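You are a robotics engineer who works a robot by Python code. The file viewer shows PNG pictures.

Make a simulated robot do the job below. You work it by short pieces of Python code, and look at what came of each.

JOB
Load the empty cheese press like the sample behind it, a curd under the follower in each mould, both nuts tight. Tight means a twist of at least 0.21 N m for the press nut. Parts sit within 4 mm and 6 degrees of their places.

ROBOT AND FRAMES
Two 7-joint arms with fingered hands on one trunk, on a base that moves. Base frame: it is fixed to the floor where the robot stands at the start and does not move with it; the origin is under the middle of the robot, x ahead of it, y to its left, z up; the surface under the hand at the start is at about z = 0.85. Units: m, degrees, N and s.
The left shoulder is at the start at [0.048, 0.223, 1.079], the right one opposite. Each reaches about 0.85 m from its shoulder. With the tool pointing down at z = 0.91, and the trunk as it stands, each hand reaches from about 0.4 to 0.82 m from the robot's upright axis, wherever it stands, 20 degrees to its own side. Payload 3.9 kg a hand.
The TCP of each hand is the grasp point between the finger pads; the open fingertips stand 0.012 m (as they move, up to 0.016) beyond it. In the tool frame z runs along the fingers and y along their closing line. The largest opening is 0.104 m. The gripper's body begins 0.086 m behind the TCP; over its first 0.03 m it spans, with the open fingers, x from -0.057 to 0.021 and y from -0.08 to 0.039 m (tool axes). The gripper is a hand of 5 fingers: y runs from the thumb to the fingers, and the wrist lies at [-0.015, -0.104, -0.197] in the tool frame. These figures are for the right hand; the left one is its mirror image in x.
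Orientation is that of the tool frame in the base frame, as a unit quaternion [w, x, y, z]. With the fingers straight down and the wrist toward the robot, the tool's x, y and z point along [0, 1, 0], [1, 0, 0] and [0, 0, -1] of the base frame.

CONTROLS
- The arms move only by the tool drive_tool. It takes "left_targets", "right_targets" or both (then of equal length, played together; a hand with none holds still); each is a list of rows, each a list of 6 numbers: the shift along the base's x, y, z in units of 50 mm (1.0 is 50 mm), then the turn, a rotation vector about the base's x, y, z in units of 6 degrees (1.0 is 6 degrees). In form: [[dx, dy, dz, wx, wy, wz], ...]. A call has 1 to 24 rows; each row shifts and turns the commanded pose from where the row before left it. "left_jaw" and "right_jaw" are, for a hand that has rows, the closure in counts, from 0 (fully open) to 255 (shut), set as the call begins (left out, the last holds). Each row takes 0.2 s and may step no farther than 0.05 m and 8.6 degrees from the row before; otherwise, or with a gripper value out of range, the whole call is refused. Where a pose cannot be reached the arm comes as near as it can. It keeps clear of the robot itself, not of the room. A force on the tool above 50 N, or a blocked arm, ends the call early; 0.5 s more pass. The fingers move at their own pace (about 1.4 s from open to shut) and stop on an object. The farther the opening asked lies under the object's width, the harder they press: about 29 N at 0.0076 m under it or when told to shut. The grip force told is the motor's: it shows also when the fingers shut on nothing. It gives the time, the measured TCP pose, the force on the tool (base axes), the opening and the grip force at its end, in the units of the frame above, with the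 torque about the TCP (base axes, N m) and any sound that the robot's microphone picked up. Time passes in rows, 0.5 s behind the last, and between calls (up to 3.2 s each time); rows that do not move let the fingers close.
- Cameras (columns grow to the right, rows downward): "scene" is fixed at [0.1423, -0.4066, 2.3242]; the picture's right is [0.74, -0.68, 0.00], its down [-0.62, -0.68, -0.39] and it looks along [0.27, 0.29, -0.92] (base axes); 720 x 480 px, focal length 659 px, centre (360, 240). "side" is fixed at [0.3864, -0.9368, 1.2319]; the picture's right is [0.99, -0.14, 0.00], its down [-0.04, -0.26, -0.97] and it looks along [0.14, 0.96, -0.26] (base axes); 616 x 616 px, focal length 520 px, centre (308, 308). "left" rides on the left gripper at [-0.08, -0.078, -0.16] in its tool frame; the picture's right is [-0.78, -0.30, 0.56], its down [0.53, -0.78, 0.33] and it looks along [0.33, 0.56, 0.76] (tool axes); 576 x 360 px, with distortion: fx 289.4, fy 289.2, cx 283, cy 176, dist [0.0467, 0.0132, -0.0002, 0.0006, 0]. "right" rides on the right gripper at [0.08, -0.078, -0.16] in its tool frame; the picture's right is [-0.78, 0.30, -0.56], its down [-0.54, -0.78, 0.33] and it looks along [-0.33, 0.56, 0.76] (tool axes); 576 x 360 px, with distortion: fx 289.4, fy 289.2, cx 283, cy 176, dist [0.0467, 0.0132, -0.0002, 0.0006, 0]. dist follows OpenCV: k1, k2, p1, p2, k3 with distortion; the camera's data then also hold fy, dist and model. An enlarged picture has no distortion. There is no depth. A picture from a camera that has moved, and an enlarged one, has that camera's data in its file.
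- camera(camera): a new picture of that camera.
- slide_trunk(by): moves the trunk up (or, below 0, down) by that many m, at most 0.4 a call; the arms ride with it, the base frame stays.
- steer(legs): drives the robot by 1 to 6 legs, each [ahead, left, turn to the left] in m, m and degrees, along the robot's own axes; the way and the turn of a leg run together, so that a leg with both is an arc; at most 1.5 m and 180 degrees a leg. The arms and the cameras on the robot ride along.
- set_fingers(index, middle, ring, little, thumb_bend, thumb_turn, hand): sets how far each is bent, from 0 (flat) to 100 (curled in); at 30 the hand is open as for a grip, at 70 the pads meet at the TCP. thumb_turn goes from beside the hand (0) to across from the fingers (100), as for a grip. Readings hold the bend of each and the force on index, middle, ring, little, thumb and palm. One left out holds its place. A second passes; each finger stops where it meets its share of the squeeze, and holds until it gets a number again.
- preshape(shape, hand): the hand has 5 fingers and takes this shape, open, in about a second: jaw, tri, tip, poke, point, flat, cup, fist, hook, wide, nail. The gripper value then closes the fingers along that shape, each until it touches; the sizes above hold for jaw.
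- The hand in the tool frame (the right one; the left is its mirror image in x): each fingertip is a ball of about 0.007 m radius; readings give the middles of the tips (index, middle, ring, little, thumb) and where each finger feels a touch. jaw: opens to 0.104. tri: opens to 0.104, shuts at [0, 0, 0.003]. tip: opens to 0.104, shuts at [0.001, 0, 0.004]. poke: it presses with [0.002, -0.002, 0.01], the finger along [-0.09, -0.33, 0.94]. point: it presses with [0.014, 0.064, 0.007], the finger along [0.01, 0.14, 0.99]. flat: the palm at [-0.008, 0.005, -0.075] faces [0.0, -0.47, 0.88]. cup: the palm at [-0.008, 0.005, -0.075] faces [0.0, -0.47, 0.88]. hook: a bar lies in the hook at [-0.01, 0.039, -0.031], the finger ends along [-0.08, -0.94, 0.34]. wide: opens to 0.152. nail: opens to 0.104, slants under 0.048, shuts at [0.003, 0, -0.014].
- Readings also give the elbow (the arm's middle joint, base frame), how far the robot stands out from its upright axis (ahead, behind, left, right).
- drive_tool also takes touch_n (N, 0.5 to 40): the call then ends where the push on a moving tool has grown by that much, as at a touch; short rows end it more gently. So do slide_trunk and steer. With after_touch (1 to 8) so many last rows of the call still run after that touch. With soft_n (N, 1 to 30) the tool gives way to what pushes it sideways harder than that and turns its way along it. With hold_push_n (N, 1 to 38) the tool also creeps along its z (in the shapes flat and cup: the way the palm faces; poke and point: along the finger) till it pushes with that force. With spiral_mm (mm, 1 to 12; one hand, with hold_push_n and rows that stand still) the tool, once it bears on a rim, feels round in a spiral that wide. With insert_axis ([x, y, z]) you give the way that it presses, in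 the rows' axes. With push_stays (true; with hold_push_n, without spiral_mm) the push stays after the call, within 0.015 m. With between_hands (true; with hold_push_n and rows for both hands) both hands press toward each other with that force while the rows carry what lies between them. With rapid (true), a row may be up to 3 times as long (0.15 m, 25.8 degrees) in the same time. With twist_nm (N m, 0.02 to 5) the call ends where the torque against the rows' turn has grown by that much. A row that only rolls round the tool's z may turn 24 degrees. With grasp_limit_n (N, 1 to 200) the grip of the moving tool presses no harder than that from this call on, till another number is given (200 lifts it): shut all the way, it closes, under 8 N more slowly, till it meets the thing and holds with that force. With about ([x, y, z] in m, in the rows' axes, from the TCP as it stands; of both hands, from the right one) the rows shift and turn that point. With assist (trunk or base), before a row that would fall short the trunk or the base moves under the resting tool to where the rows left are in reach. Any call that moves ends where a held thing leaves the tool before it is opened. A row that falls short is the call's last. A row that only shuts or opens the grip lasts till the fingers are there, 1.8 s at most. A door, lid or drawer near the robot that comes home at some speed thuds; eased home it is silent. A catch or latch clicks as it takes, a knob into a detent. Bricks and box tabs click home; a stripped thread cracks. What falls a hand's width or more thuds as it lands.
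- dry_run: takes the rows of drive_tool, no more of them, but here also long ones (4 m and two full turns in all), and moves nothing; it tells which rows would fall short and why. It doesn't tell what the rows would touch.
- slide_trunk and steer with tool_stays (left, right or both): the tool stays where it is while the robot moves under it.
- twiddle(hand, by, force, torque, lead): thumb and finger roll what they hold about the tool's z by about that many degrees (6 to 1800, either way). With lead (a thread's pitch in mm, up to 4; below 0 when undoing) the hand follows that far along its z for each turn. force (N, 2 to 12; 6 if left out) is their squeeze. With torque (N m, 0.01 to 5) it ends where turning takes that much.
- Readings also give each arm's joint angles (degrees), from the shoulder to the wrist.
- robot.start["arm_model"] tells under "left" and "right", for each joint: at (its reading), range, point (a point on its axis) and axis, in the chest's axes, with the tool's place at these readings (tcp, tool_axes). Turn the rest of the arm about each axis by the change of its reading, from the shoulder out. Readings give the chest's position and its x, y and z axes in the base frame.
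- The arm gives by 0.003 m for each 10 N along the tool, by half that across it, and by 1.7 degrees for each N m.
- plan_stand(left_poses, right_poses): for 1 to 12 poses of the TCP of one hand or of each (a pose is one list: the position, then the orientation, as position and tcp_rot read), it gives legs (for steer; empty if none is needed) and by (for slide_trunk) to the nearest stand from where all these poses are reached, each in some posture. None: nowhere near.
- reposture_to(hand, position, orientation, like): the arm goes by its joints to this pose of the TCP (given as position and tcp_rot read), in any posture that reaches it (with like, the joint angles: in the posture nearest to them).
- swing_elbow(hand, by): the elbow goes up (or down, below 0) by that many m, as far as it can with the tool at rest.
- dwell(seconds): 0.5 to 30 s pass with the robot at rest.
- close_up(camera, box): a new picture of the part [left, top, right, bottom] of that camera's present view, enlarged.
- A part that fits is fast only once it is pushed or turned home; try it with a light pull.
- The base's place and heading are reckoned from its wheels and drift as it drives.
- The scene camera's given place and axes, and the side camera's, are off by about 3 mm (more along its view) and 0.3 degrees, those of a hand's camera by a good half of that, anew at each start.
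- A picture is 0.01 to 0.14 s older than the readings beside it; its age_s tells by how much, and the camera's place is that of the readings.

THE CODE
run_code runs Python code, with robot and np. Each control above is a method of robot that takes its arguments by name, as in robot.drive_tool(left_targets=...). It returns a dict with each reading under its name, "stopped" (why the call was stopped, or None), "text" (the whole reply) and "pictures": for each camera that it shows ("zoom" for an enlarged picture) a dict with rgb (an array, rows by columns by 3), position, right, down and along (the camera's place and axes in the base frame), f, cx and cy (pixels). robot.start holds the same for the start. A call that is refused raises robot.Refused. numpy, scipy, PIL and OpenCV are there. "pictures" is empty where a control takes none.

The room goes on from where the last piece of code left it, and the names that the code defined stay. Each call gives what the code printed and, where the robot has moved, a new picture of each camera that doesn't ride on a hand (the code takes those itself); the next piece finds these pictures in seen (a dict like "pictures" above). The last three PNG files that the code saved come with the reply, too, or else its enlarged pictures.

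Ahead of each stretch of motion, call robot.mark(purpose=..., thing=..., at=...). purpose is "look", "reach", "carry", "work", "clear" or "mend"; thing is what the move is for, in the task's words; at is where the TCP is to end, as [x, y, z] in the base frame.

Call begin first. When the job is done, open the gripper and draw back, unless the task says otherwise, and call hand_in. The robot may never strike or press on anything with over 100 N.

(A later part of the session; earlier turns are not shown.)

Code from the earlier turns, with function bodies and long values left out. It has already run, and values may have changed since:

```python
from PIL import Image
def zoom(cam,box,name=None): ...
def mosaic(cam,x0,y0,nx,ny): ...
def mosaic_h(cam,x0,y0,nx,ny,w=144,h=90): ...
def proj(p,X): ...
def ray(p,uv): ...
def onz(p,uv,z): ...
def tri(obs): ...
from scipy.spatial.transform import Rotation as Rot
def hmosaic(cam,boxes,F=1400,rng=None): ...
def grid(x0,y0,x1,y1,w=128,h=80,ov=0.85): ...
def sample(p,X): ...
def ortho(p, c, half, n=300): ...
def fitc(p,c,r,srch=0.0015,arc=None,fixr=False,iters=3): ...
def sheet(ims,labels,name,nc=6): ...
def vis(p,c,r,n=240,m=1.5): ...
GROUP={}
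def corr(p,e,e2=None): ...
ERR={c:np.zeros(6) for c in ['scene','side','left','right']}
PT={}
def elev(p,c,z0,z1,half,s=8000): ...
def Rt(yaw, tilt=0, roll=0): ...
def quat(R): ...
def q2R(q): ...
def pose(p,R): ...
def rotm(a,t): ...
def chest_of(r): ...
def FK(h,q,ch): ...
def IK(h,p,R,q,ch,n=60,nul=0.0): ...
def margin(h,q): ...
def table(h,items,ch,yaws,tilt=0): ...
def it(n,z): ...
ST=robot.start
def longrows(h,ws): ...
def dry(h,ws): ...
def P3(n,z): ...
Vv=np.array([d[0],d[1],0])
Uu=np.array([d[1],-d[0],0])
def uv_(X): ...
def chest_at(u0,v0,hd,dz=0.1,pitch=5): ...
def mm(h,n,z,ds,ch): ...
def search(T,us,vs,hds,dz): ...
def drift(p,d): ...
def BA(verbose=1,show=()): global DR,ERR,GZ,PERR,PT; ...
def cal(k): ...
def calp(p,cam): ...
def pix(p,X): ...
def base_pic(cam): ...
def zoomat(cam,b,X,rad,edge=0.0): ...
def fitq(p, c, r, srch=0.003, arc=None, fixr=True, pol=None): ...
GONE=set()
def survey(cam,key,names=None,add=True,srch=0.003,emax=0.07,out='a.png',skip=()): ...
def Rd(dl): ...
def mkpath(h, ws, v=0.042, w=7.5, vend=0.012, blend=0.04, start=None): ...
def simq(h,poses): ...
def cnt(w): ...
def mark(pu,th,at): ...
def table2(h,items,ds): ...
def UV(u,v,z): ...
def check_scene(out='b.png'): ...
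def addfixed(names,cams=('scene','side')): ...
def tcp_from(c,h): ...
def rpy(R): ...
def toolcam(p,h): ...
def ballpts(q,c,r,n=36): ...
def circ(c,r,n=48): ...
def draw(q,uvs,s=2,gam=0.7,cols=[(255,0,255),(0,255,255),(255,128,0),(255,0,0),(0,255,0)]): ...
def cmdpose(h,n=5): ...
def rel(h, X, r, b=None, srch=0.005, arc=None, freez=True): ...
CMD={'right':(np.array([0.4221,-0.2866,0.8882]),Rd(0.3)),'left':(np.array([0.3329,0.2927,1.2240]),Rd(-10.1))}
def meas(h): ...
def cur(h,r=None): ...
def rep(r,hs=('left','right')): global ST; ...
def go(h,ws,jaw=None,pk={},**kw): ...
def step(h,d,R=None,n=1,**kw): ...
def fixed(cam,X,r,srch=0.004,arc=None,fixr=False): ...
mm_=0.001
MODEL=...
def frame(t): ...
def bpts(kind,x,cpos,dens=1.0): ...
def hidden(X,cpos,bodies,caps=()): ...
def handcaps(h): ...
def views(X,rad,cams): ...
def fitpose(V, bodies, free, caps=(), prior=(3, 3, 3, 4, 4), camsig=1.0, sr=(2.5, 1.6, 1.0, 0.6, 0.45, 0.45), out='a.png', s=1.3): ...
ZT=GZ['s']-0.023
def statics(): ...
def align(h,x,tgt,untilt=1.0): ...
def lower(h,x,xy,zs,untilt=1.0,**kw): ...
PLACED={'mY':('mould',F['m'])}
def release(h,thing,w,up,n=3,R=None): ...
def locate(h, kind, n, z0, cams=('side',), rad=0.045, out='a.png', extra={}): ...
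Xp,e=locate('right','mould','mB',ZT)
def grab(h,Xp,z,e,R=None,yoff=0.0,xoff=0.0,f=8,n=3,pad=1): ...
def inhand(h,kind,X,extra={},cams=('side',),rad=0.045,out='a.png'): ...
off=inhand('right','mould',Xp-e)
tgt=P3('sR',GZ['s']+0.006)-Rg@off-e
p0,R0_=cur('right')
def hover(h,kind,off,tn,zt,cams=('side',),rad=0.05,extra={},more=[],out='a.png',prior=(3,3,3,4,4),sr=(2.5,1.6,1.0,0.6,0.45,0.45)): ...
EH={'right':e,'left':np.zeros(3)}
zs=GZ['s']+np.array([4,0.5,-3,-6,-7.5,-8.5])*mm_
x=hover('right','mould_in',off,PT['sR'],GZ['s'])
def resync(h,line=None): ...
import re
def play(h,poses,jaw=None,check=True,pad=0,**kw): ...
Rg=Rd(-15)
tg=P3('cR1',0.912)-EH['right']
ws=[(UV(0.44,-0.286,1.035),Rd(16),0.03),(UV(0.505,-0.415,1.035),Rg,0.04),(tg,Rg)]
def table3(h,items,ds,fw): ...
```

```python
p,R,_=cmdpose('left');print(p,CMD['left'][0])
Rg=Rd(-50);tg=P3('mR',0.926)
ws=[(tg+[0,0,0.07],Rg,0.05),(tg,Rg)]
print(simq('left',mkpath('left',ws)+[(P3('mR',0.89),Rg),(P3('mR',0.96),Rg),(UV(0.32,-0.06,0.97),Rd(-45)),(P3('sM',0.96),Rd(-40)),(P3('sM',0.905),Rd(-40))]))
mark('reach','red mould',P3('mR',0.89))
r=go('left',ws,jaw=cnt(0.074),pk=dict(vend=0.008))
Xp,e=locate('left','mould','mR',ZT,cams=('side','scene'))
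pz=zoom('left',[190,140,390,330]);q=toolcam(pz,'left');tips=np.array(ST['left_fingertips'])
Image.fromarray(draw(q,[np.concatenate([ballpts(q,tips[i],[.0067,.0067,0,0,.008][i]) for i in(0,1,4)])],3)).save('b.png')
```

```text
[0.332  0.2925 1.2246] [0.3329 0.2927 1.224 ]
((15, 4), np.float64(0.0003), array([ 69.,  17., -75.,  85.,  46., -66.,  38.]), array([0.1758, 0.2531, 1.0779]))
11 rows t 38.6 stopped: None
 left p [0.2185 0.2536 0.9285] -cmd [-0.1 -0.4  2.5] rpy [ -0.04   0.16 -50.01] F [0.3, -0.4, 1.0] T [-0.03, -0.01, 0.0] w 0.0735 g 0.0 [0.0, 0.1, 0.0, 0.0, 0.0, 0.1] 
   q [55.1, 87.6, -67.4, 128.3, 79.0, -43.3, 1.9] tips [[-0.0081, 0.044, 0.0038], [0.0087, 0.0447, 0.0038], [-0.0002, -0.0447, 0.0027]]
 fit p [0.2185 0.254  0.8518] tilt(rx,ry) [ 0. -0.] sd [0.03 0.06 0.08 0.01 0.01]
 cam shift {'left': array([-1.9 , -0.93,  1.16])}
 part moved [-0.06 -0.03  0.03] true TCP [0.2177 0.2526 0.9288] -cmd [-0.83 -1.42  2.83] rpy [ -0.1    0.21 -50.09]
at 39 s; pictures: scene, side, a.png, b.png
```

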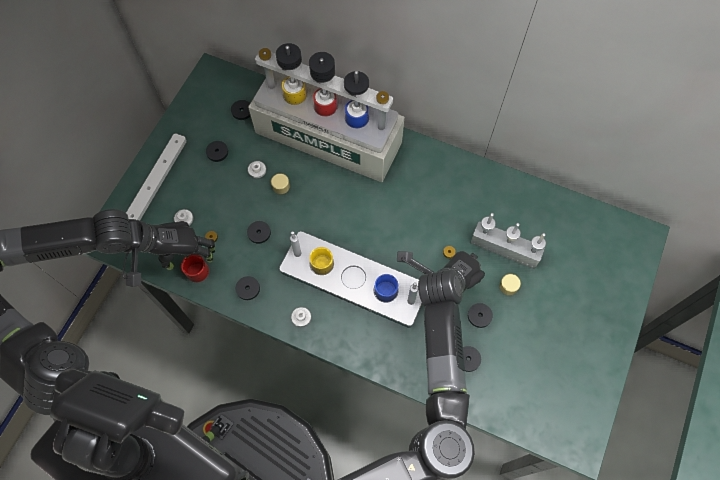

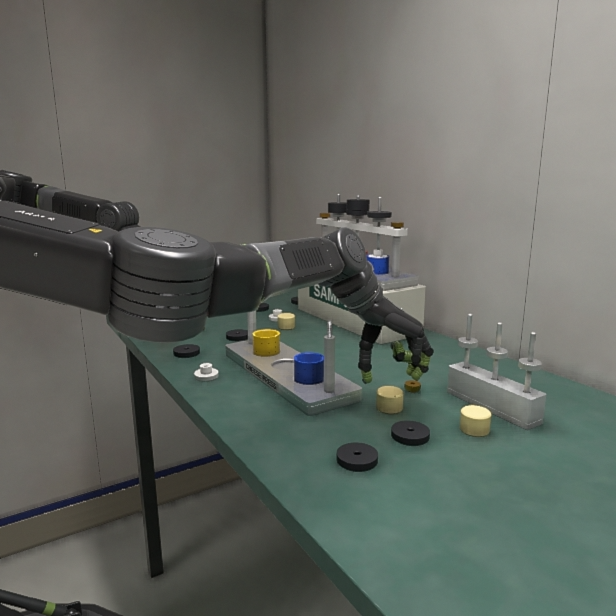

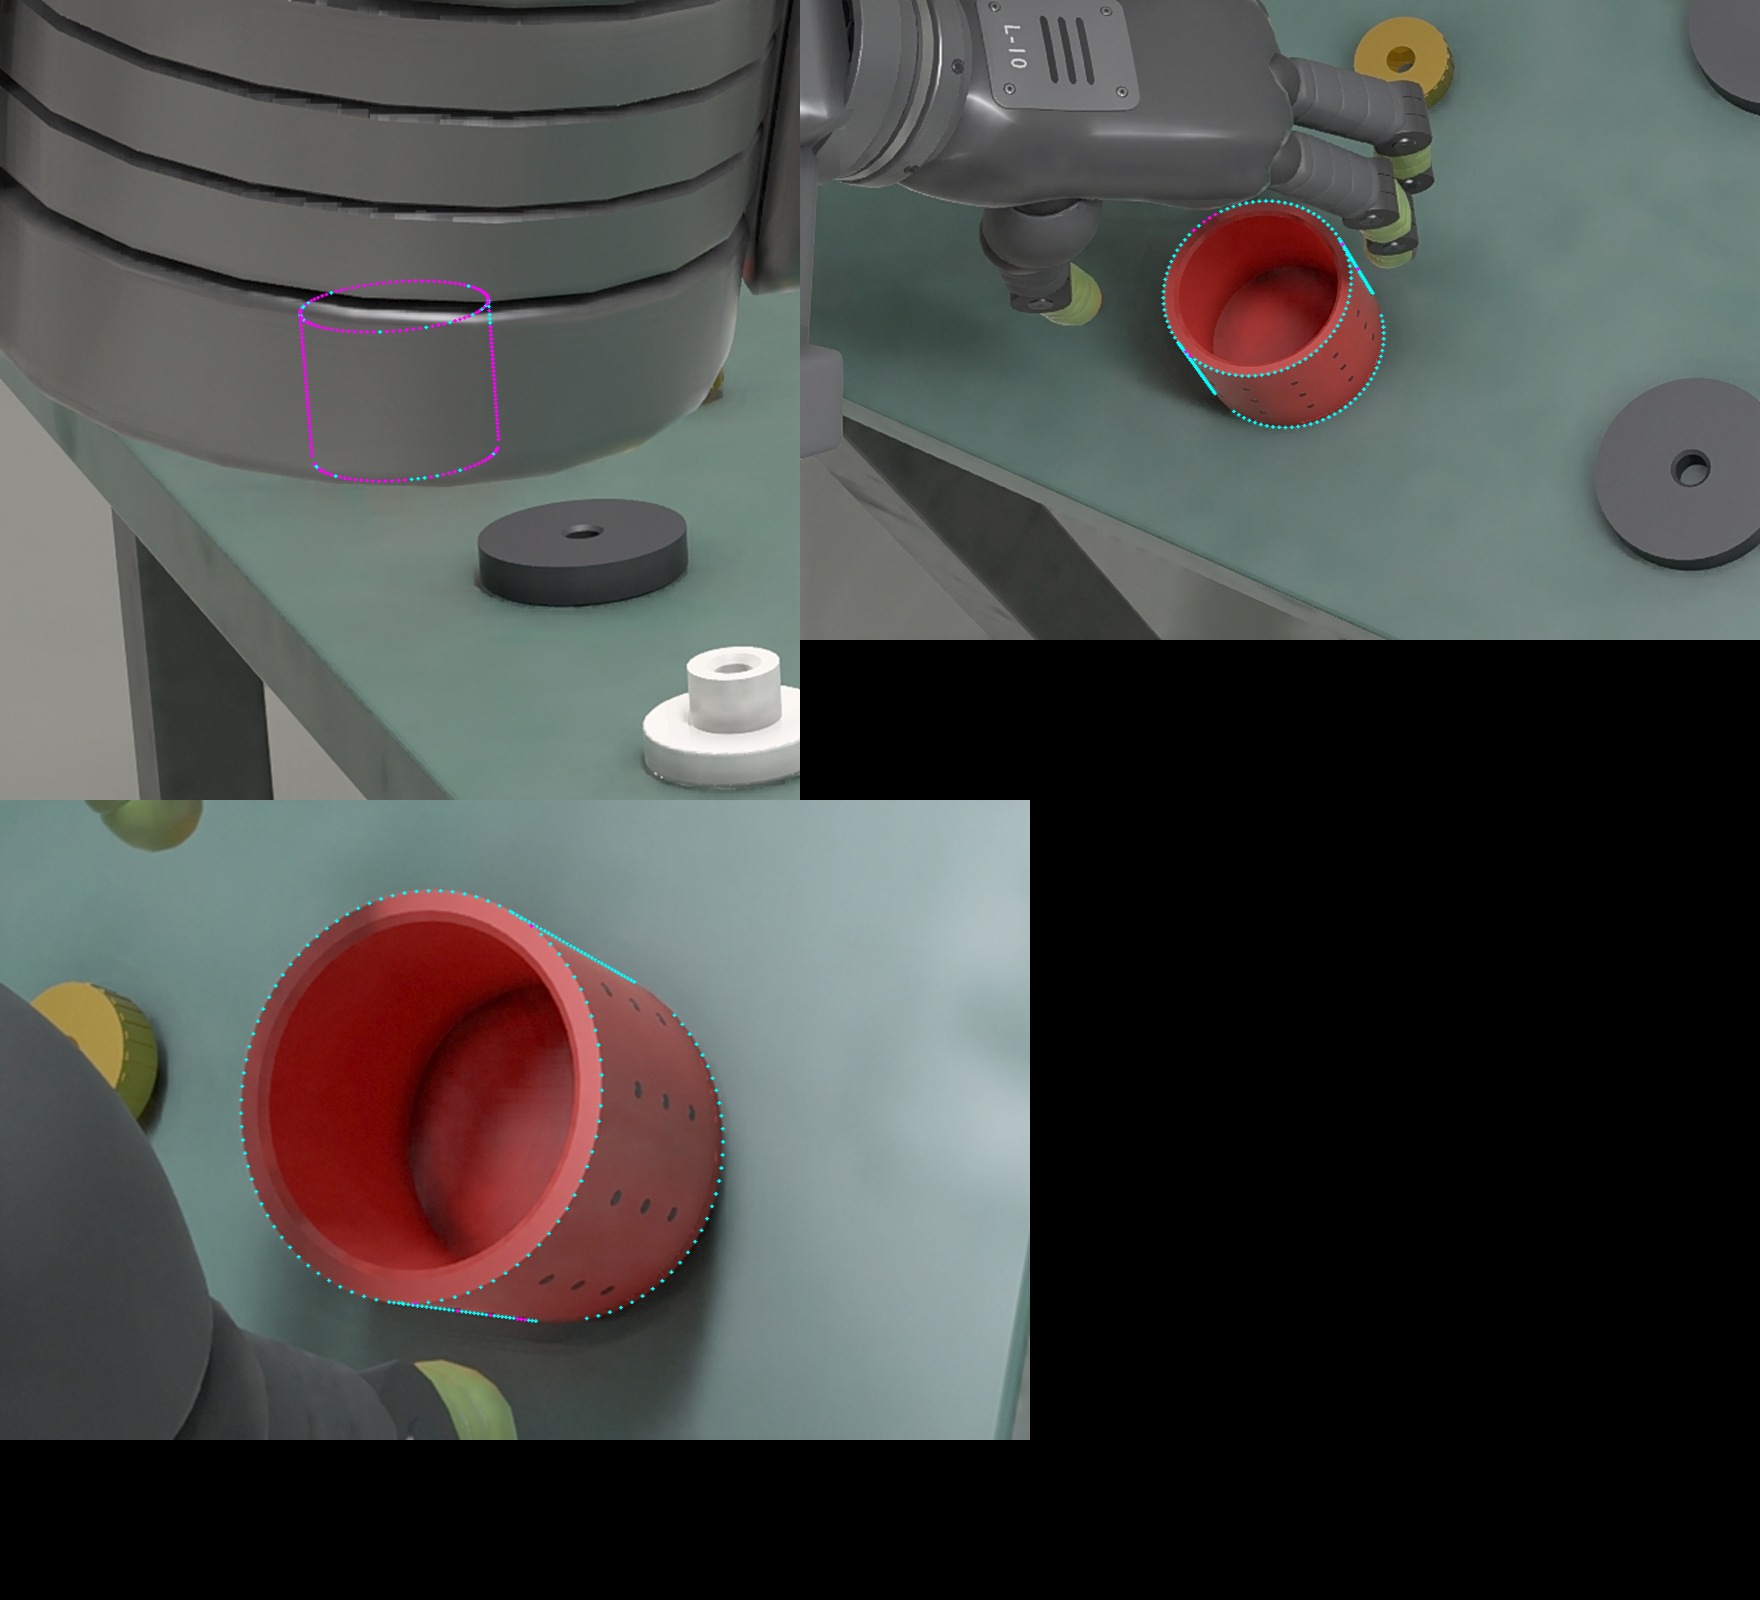

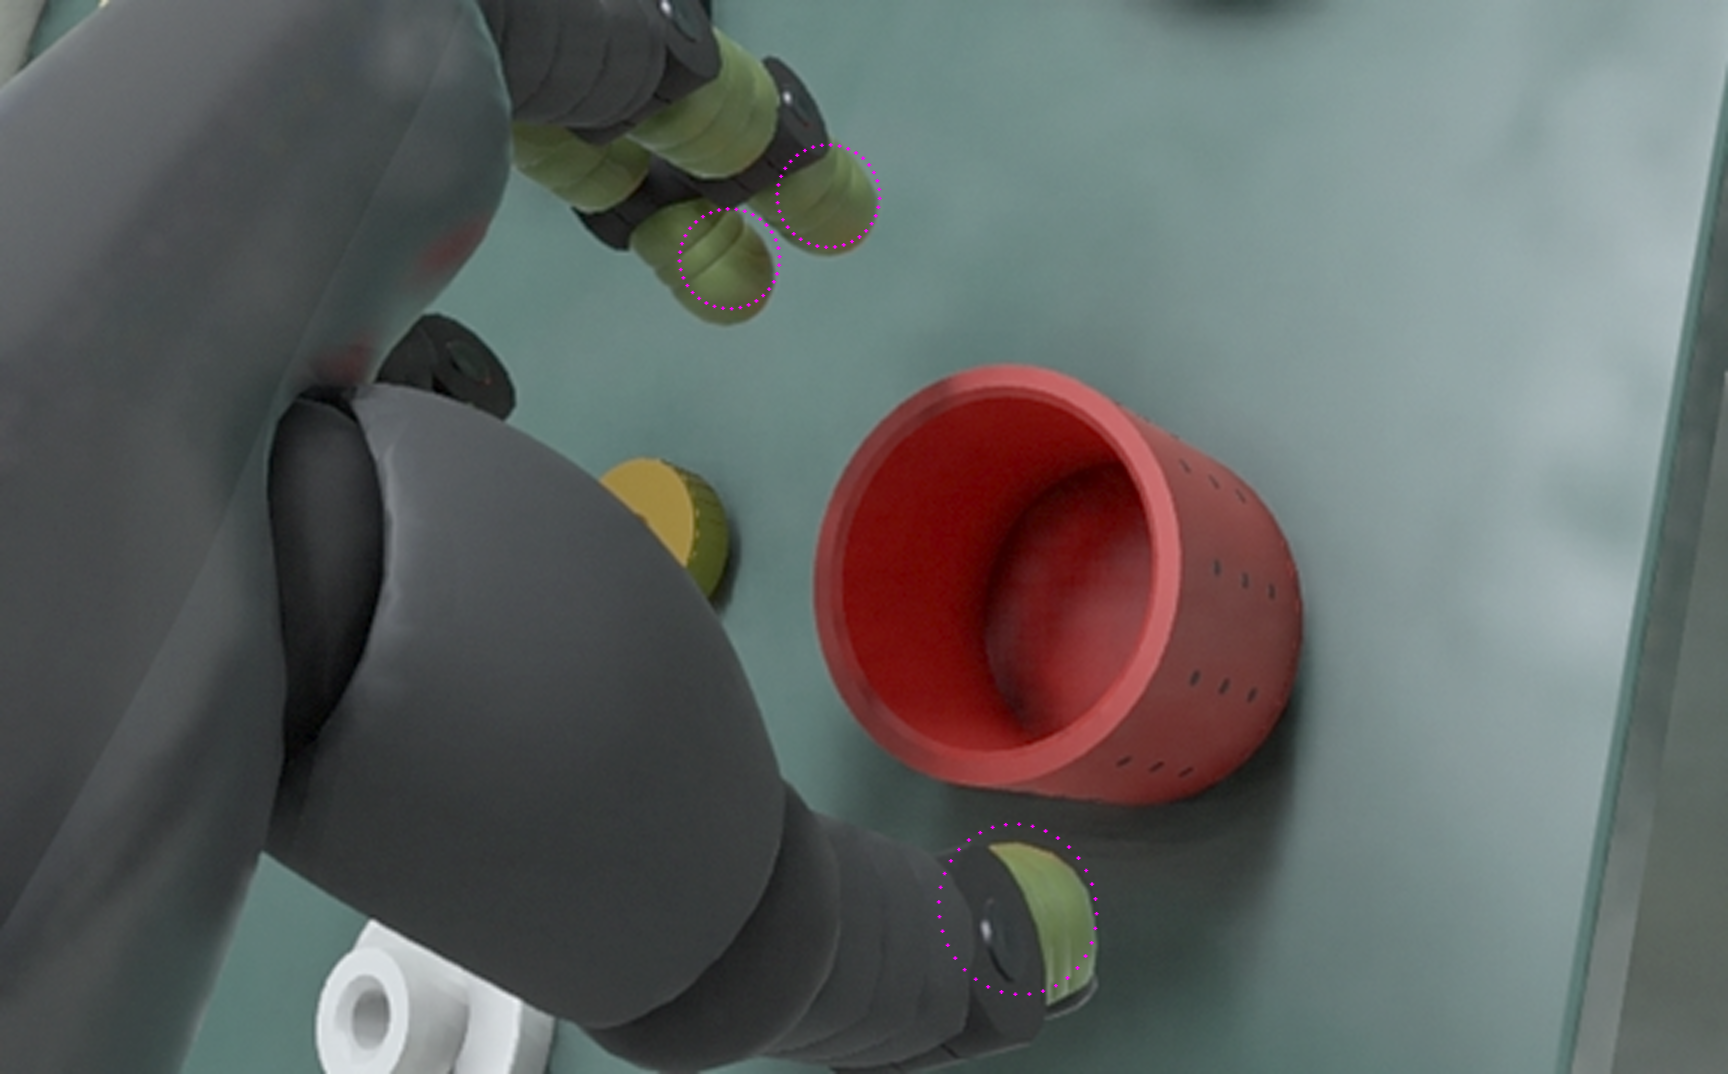

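```python
ERR['left']=ERR['left']+np.array([0.0003,-0.0016,0,0,0,0])
def hidden(X,cpos,bodies,caps=()):
    d=cpos-X;L=np.linalg.norm(d,axis=1,keepdims=True);d=d/L
    s=np.r_[np.arange(0.0005,0.03,0.0005),np.arange(0.03,0.26,0.002)]
    Y=X[:,None,:]+d[:,None,:]*s[None,:,None];hid=np.zeros(len(X),bool);ok=s[None,:]<L
    for kind,x in bodies:
        if not MODEL[kind]['solid'] and 'box' not in MODEL[kind]:continue
        Yl=(Y-x[:3])@frame(x[3:5])/mm_;rr=np.hypot(Yl[...,0],Yl[...,1])
        for r,z0,z1 in MODEL[kind]['solid']:
            hid|=((rr<r-0.25)&(Yl[...,2]>z0+0.25)&(Yl[...,2]<z1-0.25)&ok).any(1)
        for lo,hi in MODEL[kind].get('box',[]):
            W_=np.stack([Yl@Uu,Yl@Vv,Yl[...,2]],-1);hid|=(((W_>np.array(lo)+0.2)&(W_<np.array(hi)-0.2)).all(-1)&ok).any(1)
    for a,b_,r in caps:
        A=a+(b_-a)*np.linspace(0,1,max(3,int(3*np.linalg.norm(b_-a)/r)+1))[:,None]
        w=A[None]-X[:,None];t_=np.clip((w*d[:,None]).sum(2),0,L)
        hid|=(np.linalg.norm(w-t_[...,None]*d[:,None],axis=2)<r).any(1)
    return hid
_hc=handcaps
def handcaps(h=None):
    c=[]
    for h in['left','right']:
        c+=_hc(h);P=FK(h,np.radians(ST[h+'_joint angles']),chest_of(ST))[2];p,R=cur(h);sx=1 if h=='right' else -1
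        c+=[(P[1],P[3],0.065),(P[3],P[5],0.05),(P[5],p+R@np.array([-sx*0.015,-0.06,-0.14]),0.036),(p+R@np.array([-sx*0.035,-0.04,-0.115]),p+R@np.array([-sx*0.04,0.015,-0.09]),0.018)]
    return c
Xp,e=locate('left','mould','mR',ZT,cams=('scene',),out=None);EH['left']=e
r=grab('left',Xp,0.8905,e,yoff=0.0015,f=9)
off=inhand('left','mould',Xp-e)
```

```text
fit p [0.2185 0.254  0.8518] tilt(rx,ry) [ 0. -0.] sd [0.03 0.06 0.1  0.01 0.01]
 cam shift {'left': array([-2.43,  0.57,  0.74])}
 part moved [-0.06 -0.01 -0.01] true TCP [0.2172 0.2541 0.9284] -cmd [-1.35  0.08  2.41] rpy [ -0.1    0.21 -50.09]
3 rows t 39.7 stopped: None
 left p [0.2193 0.2524 0.8909] -cmd [-1.9 -0.9  2.8] rpy [ -0.04   0.16 -50.01] F [-0.7, -0.2, 0.7] T [0.02, 0.04, -0.03] w 0.0735 g 0.0 [0.0, 0.0, 0.0, 0.0, 0.1, 0.0] 
   q [51.0, 85.2, -70.2, 126.0, 72.8, -38.6, 3.5] tips [[-0.0081, 0.044, 0.0038], [0.0087, 0.0447, 0.0038], [-0.0002, -0.0447, 0.0027]]
1 rows t 41.3 stopped: None
 left p [0.2192 0.2524 0.8908] -cmd [-2.  -0.9  2.7] rpy [ -0.04   0.16 -50.01] F [0.1, 0.5, 0.6] T [0.03, -0.01, 0.01] w 0.048 g 8.7 [2.6, 4.0, 0.0, 0.0, 6.6, 0.0] 
   q [51.0, 85.3, -70.2, 126.1, 72.8, -38.6, 3.5] tips [[-0.0096, 0.03, 0.0039], [0.009, 0.0299, 0.0036], [-0.001, -0.0327, 0.0029]]
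 fit p [0.22   0.2539 0.8509] tilt(rx,ry) [-0.26  0.19] sd [0.13 0.07 0.23 0.12 0.12]
 cam shift {'left': array([-0.,  0., -0.])}
 origin in tool [ 0.98 -1.05 39.  ]
at 41 s; pictures: scene, side, a.png
```

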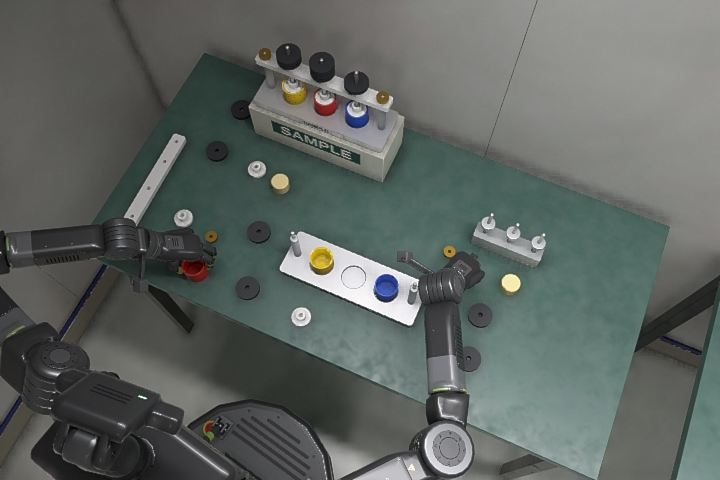

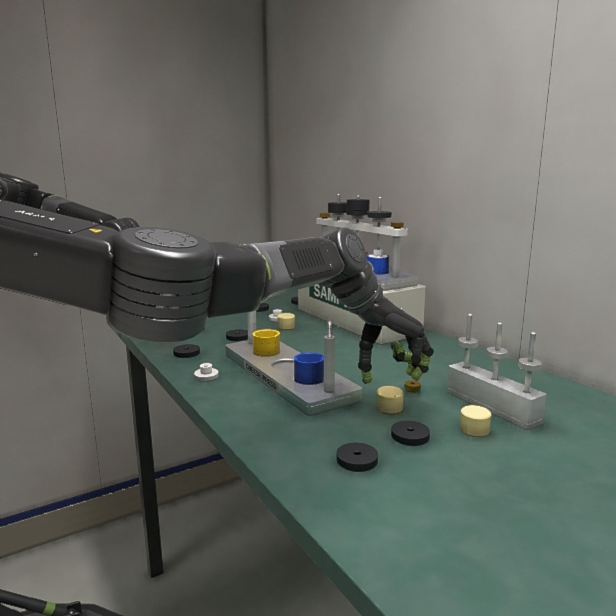

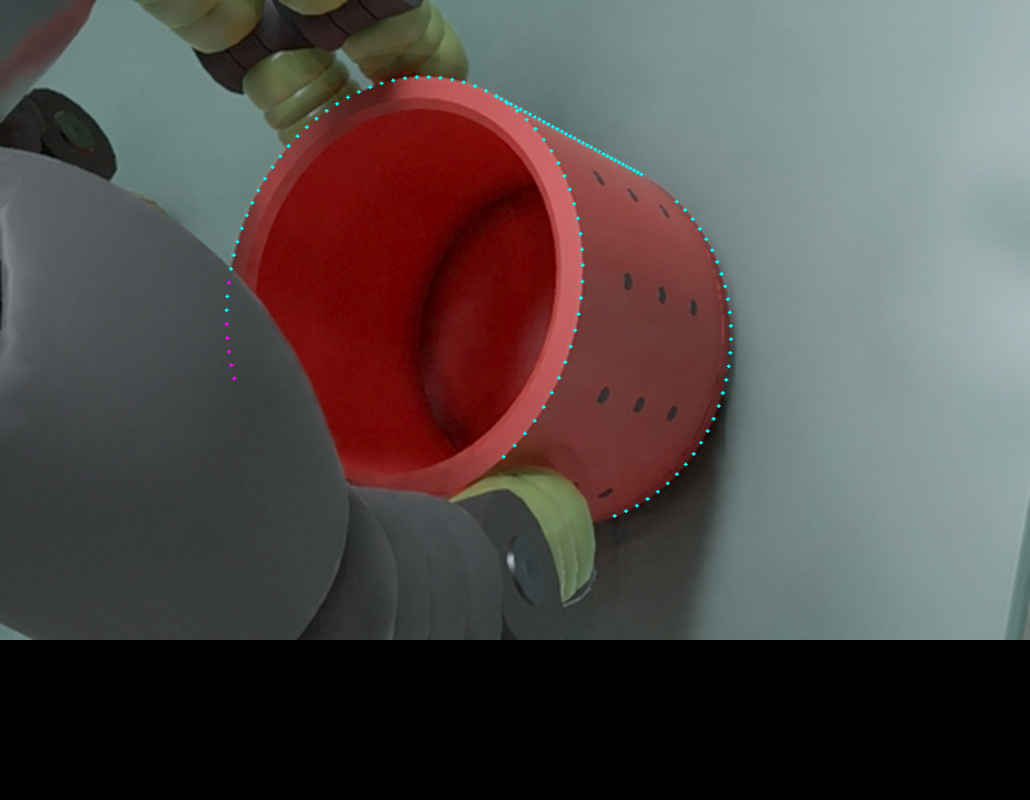

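```python
GONE.add('mR')
def obstacles():
    O={}
    for n in['postL','postR']:O[n]=(PT[n][:2],0.009,0.87,0.9695);O[n+'s']=(PT[n][:2],0.004,0.96,0.998)
    for n in['pl1','pl2','pl3']:
        if n not in GONE:O[n]=(PT[n][:2],0.004,0.85,0.998);O[n+'c']=(PT[n][:2],0.016,0.942,0.952)
    for n in PT:
        g=GROUP.get(n)
        if n in GONE or g not in('w','c','f','m','nut'):continue
        O[n]=(PT[n][:2],{'w':.028,'c':.0215,'f':.0222,'m':.027,'nut':.014}[g],0.85,PT[n][2])
    for n,(k,x) in PLACED.items():
        for i,(r,z0,z1) in enumerate(MODEL[k]['solid']):O[n+str(i)]=(x[:2],r*mm_,x[2]+z0*mm_,x[2]+z1*mm_)
    return O
BOXES={'pedestal':([0.699,-0.165,0.85],[0.828,0.197,0.972]),'sample':([0.733,-0.146,0.97],[0.793,0.179,1.172]),'base':([0.382,-0.378,0.85],[0.485,-0.03,0.875]),'rack':([0.636,-0.587,0.85],[0.672,-0.421,0.902])}
def clear(h,poses,held=None,skip=(),top=4):
    p0,R0_=cur(h);sx=1 if h=='right' else -1
    T=[(R0_.T@(a-p0),R0_.T@(b_-p0),r,'hand') for a,b_,r in _hc(h)]
    v3=lambda x,y,z:np.array([sx*x,y,z])
    T+=[(v3(-.047,-.03,-.108),v3(-.047,.018,-.088),.011,'palm'),(v3(-.02,-.04,-.115),v3(-.015,-.06,-.14),.027,'heel'),(v3(.085,-.085,-.17),v3(.02,-.08,-.17),.022,'camera')]
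    if held is not None:T+=[(np.array(held[0]),np.array(held[1]),held[2],'held')]
    O={k:v for k,v in obstacles().items() if not any(k.startswith(s) for s in skip)};res={};q=np.radians(ST[h+'_joint angles']);ch=chest_of(ST)
    dense=[];prev=(p0,R0_)
    for p,R in poses:dense+=[((prev[0]+p)/2,R),(p,R)];prev=(p,R)
    for i,(p,R) in enumerate(dense):
        q,_=IK(h,p,R,q,ch,n=20);P=FK(h,q,ch)[2]
        C_=[(p+R@a,p+R@b_,r,n) for a,b_,r,n in T]+[(P[3],P[5],0.055,'forearm'),(P[5],p+R@v3(-.015,-.07,-.15),0.04,'wrist')]
        for a,b_,r,n in C_:
            A=a+(b_-a)*np.linspace(0,1,12)[:,None]
            for k,(xy,ro,z0,z1) in O.items():
                dr=np.linalg.norm(A[:,:2]-xy,axis=1)-ro;dz=np.maximum(z0-A[:,2],A[:,2]-z1)
                d=(np.hypot(np.maximum(dr-r,0),np.maximum(dz,0)).min() if n=='held' else np.hypot(np.maximum(dr,0),np.maximum(dz,0)).min()-r)
                if d<res.get(k,(9,))[0]:res[k]=(d,n,i//2)
            W_=np.stack([A@Uu,A@Vv,A[:,2]],1)
            for k,(lo,hi) in BOXES.items():
                if k in skip:continue
                D=np.maximum(np.maximum(np.array(lo)-W_,W_-np.array(hi)),0)
                d=np.hypot(np.maximum(np.hypot(D[:,0],D[:,1])-r,0),D[:,2]).min() if n=='held' else np.linalg.norm(D,axis=1).min()-r
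                if d<res.get(k,(9,))[0]:res[k]=(d,n,i//2)
    o=sorted(res.items(),key=lambda a:a[1][0])[:top]
    print(' clearance',[(k,round(v[0]*1000),v[1],v[2]) for k,v in o],'margins',simq(h,poses)[:2])
    return o[0][1][0]
Rg=Rd(-40);tgt=P3('sM',GZ['s']+0.006)-Rg@off-np.array([-0.001,0.0002,0.002])
p0,R0_=cur('left')
ws=[(p0+[0,0,0.072],R0_,0.04),(UV(0.335,-0.09,0.965),Rd(-45),0.08),(np.r_[tgt[:2],0.965],Rg,0.02),(tgt,Rg)]
ps=mkpath('left',ws,vend=0.007)
d=clear('left',ps,held=(off,off-[0,0,0.046],0.027))
if d>0.004:
    mark('carry','red mould',tgt-[0,0,0.013]);r=play('left',ps)
    x=hover('left','mould',off,PT['sM'],GZ['s'],cams=('side','scene'))
```

```text
clearance [('base', 4, 'held', 14), ('mY0', 12, 'held', 9), ('mB0', 20, 'hand', 14), ('postLs', 35, 'hand', 7)] margins ((14, 4), np.float64(0.0002))
at 41 s; pictures: none, as the robot has not moved
```

```python
mark('carry','red mould',tgt-[0,0,0.013]);r=play('left',ps)
x=hover('left','mould',off,PT['sM'],GZ['s'],cams=('side','scene'))
```

```text
15 rows t 45.3 stopped: None
 left p [ 0.4793 -0.0136  0.9198] -cmd [-0.1 -0.4  2. ] rpy [ -0.07   0.48 -40.12] F [0.3, 0.6, -0.4] T [0.01, 0.02, -0.01] w 0.0453 g 9.5 [3.8, 4.8, 0.1, 0.0, 8.3, 0.0] 
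   q [71.6, 17.2, -75.6, 86.1, 48.3, -66.8, 38.7] tips [[-0.0072, 0.0285, 0.0038], [0.009, 0.0299, 0.0036], [0.0002, -0.033, 0.0027]]
 fit p [ 0.4765 -0.013   0.8814] tilt(rx,ry) [-0.05  0.49] sd [0.05 0.05 0.04 0.06 0.07]
 cam shift {'left': array([-1.71,  0.16,  1.44])}
 origin - target [-1.22 -1.18  6.61]
at 45 s; pictures: scene, side, a.png
```

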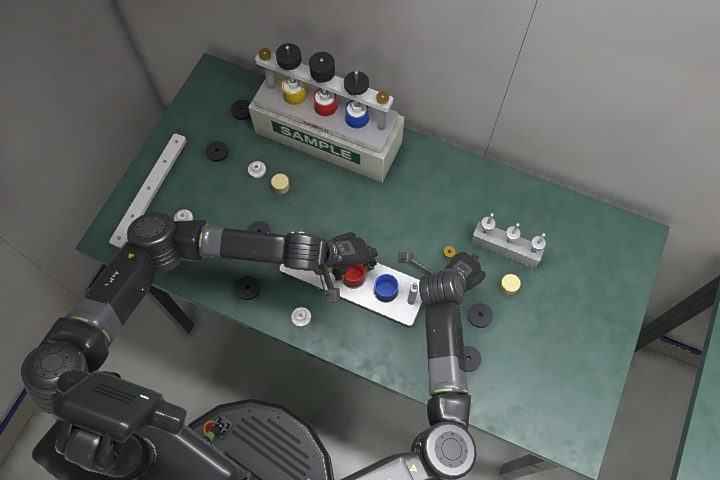

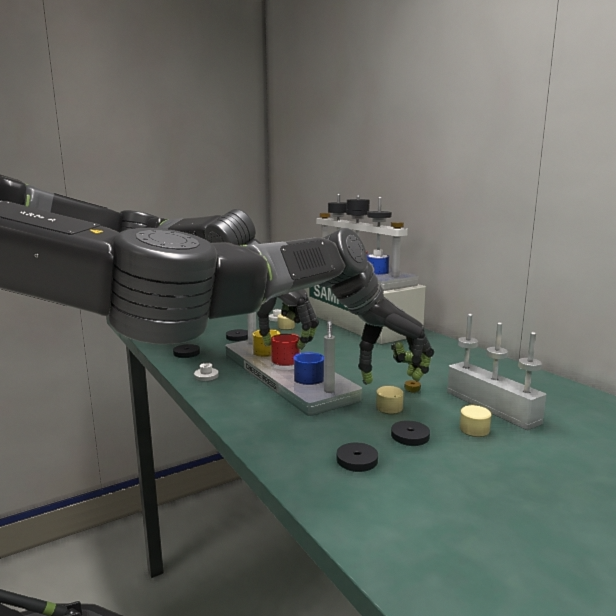

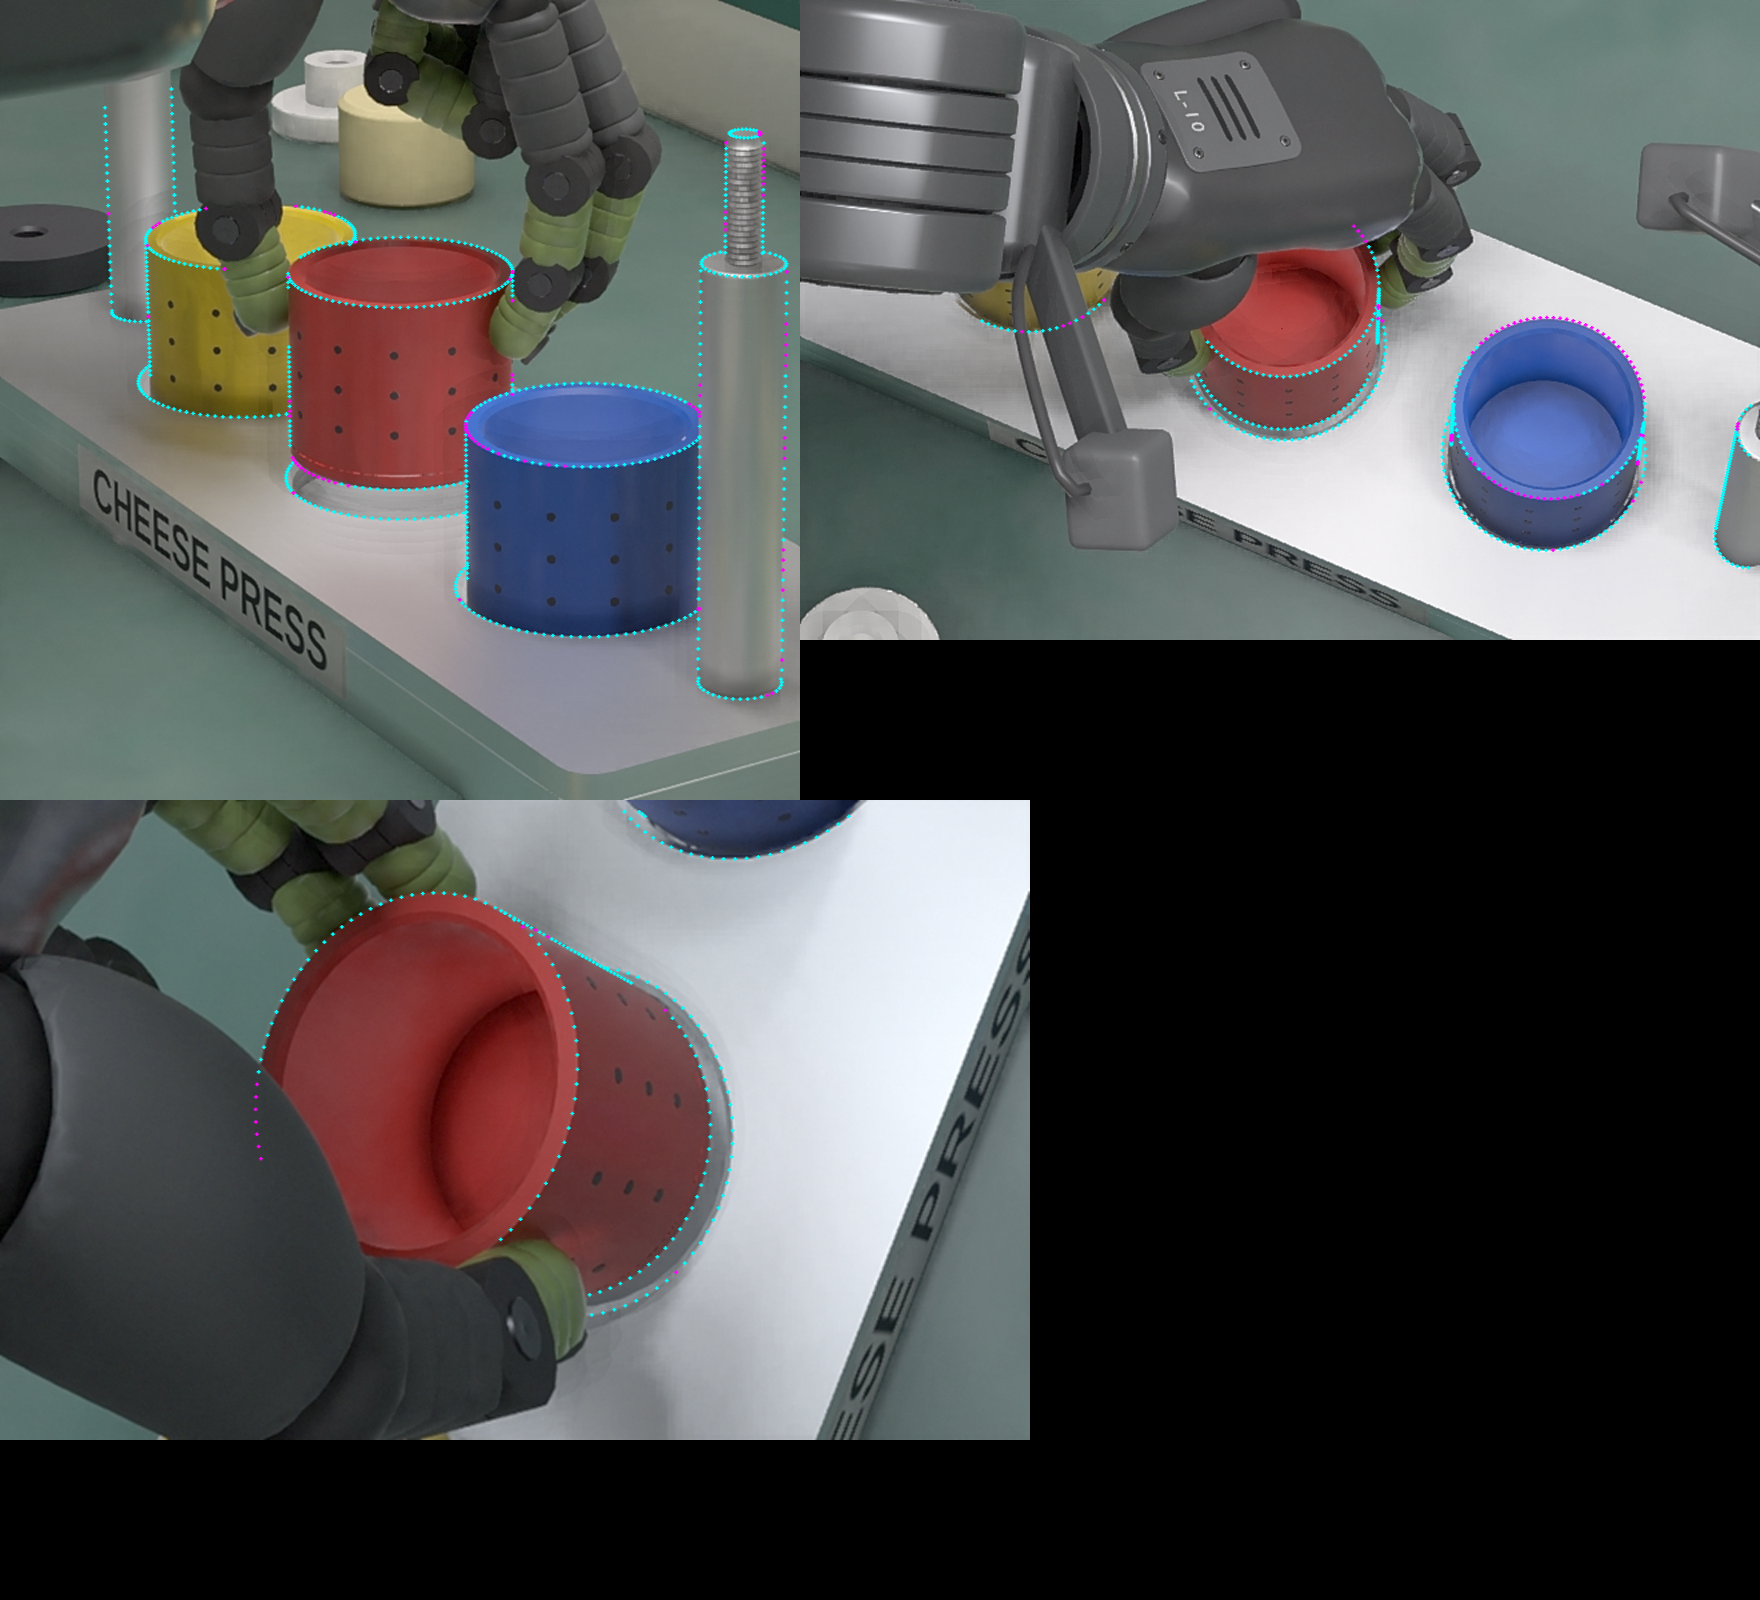

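```python
zs=GZ['s']+np.array([4,0.5,-3,-6,-7.5,-8.5])*mm_
r=lower('left',x,PT['sM']-[0.0002,0.0002,0],zs,touch_n=3,untilt=0.7)
x=hover('left','mould_in',off,PT['sM'],GZ['s'])
```

```text
6 rows t 47.4 stopped: stopped in row 6 (left hand): the force on the tool changed by as much as was asked; the commanded pose now lies on the row's line, as far along as the tool got
  > stopped in row 6 (left hand): the force on the tool changed by as much as was asked; the commanded pose now lies on the row's line, as far along as the tool got
 left p [ 0.48   -0.0138  0.9057] -cmd [-0.2 -1.5  3. ] rpy [  0.28  -0.21 -40.19] F [-0.6, -1.3, 2.2] T [-0.02, 0.01, 0.0] w 0.0452 g 9.2 [4.1, 4.9, 0.1, 0.0, 8.7, 0.1] 
   q [70.2, 17.3, -76.0, 85.4, 46.6, -65.1, 38.6] tips [[-0.0072, 0.0285, 0.0038], [0.009, 0.0299, 0.0036], [0.0002, -0.033, 0.0027]]
  resync on line left dry [ 0.4796 -0.0126  0.9049] -> [ 0.4802 -0.0123  0.9042]
 fit p [ 0.4785 -0.0108  0.8676] tilt(rx,ry) [-0.18 -0.  ] sd [0.09 0.1  0.05 0.08 0.1 ]
 cam shift {'left': array([-1.17,  1.45,  0.17])}
 origin - target [ 0.84  1.03 -7.19]
at 47 s; pictures: scene, side, a.png
```

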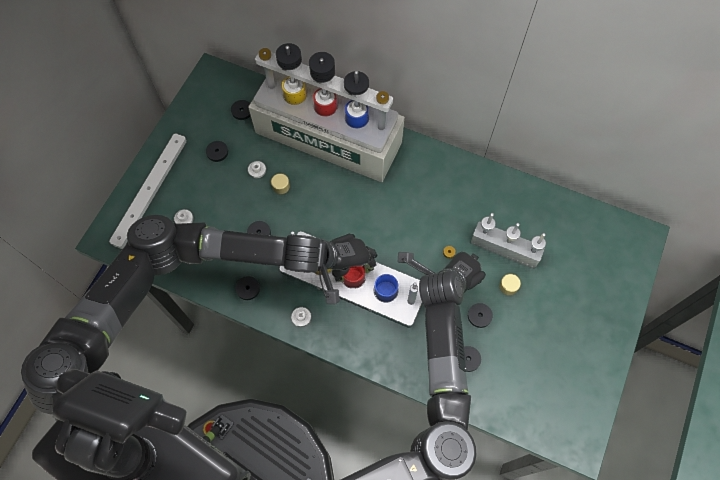

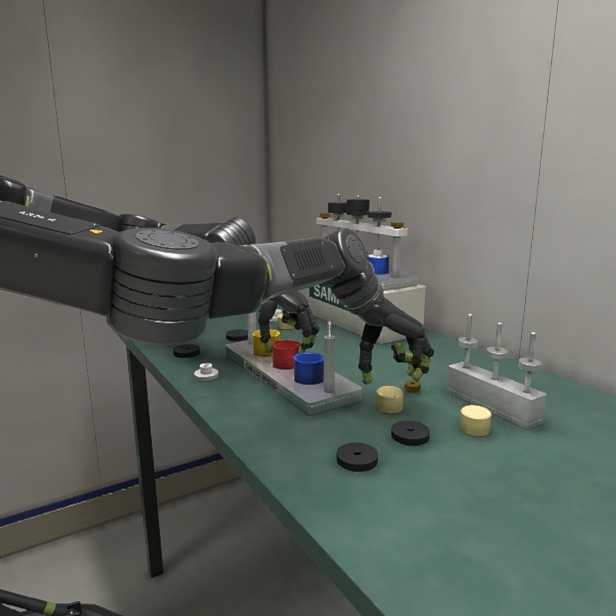

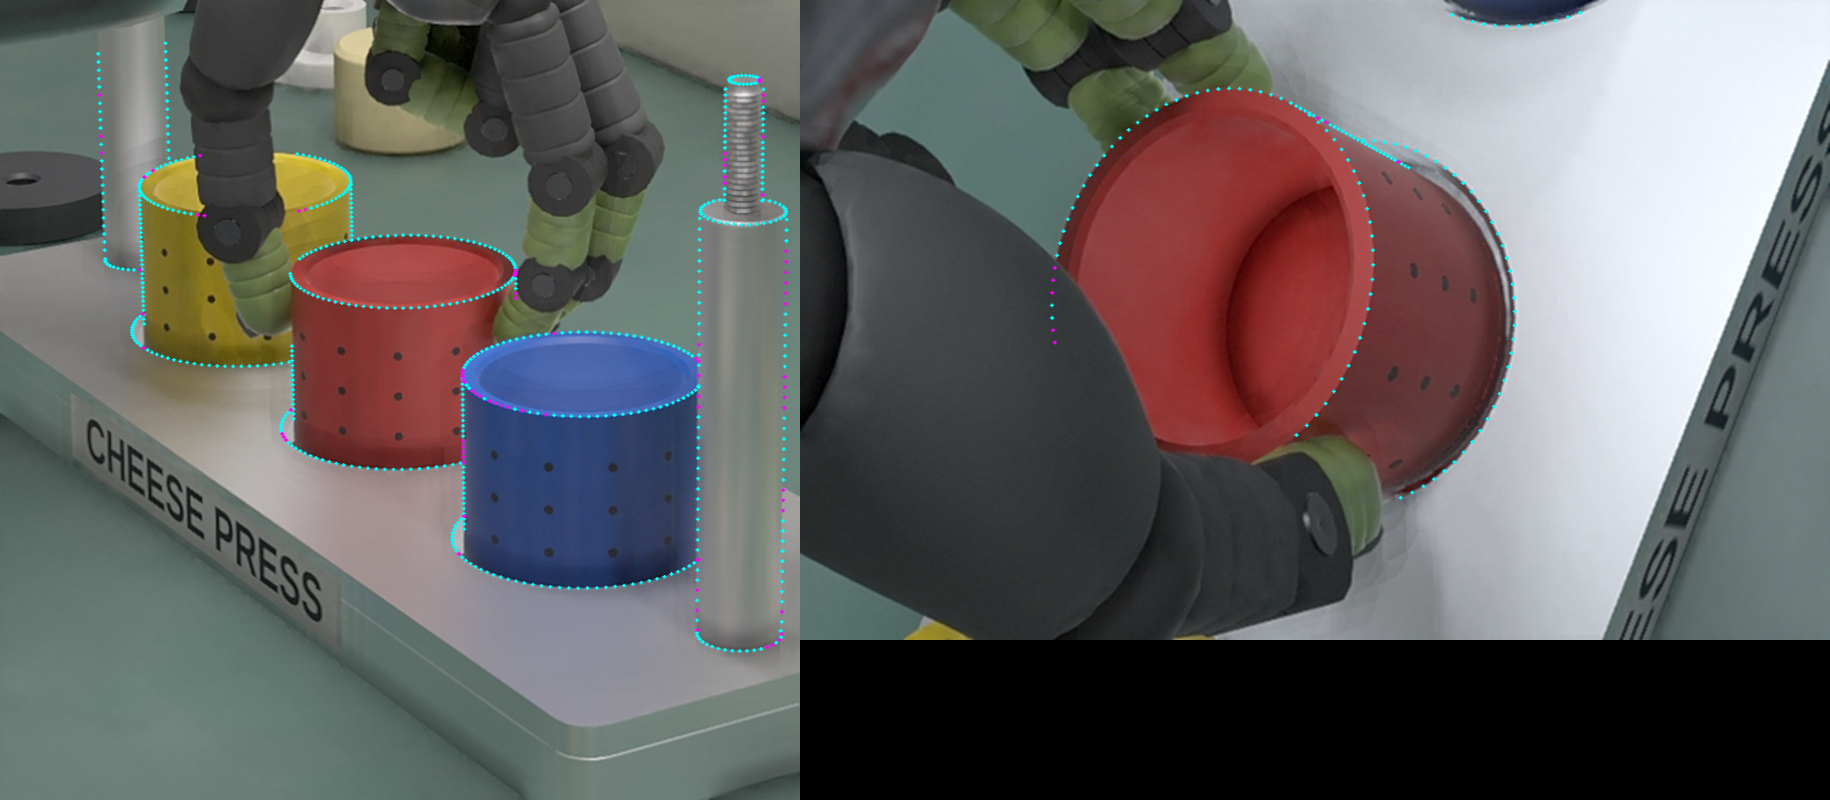

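```python
PLACED['mR']=('mould_in',x);EH['left']=np.array([-0.0015,0.0002,0.002])
r=release('left','red mould',0.066,0.036)
Rg=Rd(-30);tg=P3('cL',0.912)-EH['left']
ws=[(UV(0.47,-0.17,1.025),Rd(-38),0.04),(UV(0.58,0.05,1.0),Rg,0.05),(tg,Rg)]
ps=mkpath('left',ws,vend=0.008);d=clear('left',ps)
if d>0.008:
    mark('reach','curd',P3('cL',0.88));r=play('left',ps)
def refit(names,out='b.png',cams=('scene','side')):
    V=[]
    for n in names:V+=views(PLACED[n][1][:3]+[0,0,0.02],0.045,list(cams))
    F,cs=fitpose(V,{**statics(),**PLACED},names,handcaps(),prior=(1.5,1.5,1.5,1,1),out=out)
    for n in names:PLACED[n]=(PLACED[n][0],F[n])
refit(['mY','mR','mB'],out=None)
for n,s in zip(['mY','mR','mB'],['sL','sM','sR']):print(n,np.round((PLACED[n][1][:3]-PT[s])*1000,2))
Xp,e=locate('right','curd','cR1',ZT)
```

```text
4 rows t 50.1 stopped: None
 left p [ 0.4805 -0.0138  0.9418] -cmd [ 0.3 -1.5  1.6] rpy [  0.28  -0.21 -40.19] F [-0.6, 0.0, -0.5] T [0.01, 0.02, 0.03] w 0.0681 g 0.0 [0.0, 0.0, 0.0, 0.0, 0.0, 0.0] 
   q [73.0, 17.3, -74.0, 87.0, 49.2, -68.8, 38.2] tips [[-0.0087, 0.0391, 0.0046], [0.008, 0.0401, 0.0058], [0.0, -0.0411, 0.0026]]
 clearance [('cL', 22, 'hand', 12), ('mR0', 25, 'hand', 0), ('postLs', 33, 'hand', 4), ('mB0', 36, 'hand', 0)] margins ((41, 2), np.float64(0.0003))
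13 rows t 53.7 stopped: None
 left p [0.5119 0.2938 0.9095] -cmd [ 0.7 -0.5 -0.5] rpy [ -0.09   0.08 -30.1 ] F [0.1, -0.3, 0.3] T [-0.01, 0.0, 0.0] w 0.0681 g 0.0 [0.0, 0.0, 0.1, 0.0, 0.0, 0.1] 
   q [68.8, 38.3, -63.5, 66.0, 66.9, -56.4, 3.5] tips [[-0.0087, 0.0391, 0.0046], [0.008, 0.0401, 0.0058], [0.0, -0.0411, 0.0026]]
 fit mY [0.4455 0.0628 0.8677] tilt(rx,ry) [ 0.09 -0.08] sd [0.04 0.05 0.03 0.05 0.06]
 fit mR [ 0.4785 -0.0107  0.8677] tilt(rx,ry) [ 0.06 -0.1 ] sd [0.04 0.05 0.03 0.05 0.05]
 fit mB [ 0.5107 -0.0869  0.8677] tilt(rx,ry) [-0.02  0.02] sd [0.05 0.05 0.03 0.05 0.06]
 cam shift {}
mY [ 0.67 -0.42 -7.08]
mR [ 0.81  1.11 -7.08]
mB [ 0.12 -0.05 -7.04]
 fit p [ 0.6301 -0.1791  0.8518] tilt(rx,ry) [-0. -0.] sd [0.08 0.22 0.09 0.01 0.01]
 cam shift {'right': array([0.1 , 1.85, 0.92])}
 part moved [0.12 0.04 0.01] true TCP [ 0.6314 -0.1796  0.9123] -cmd [ 0.7  -0.07  1.8 ] rpy [ -0.02   0.2  -15.36]
at 54 s; pictures: scene, side, a.png
```

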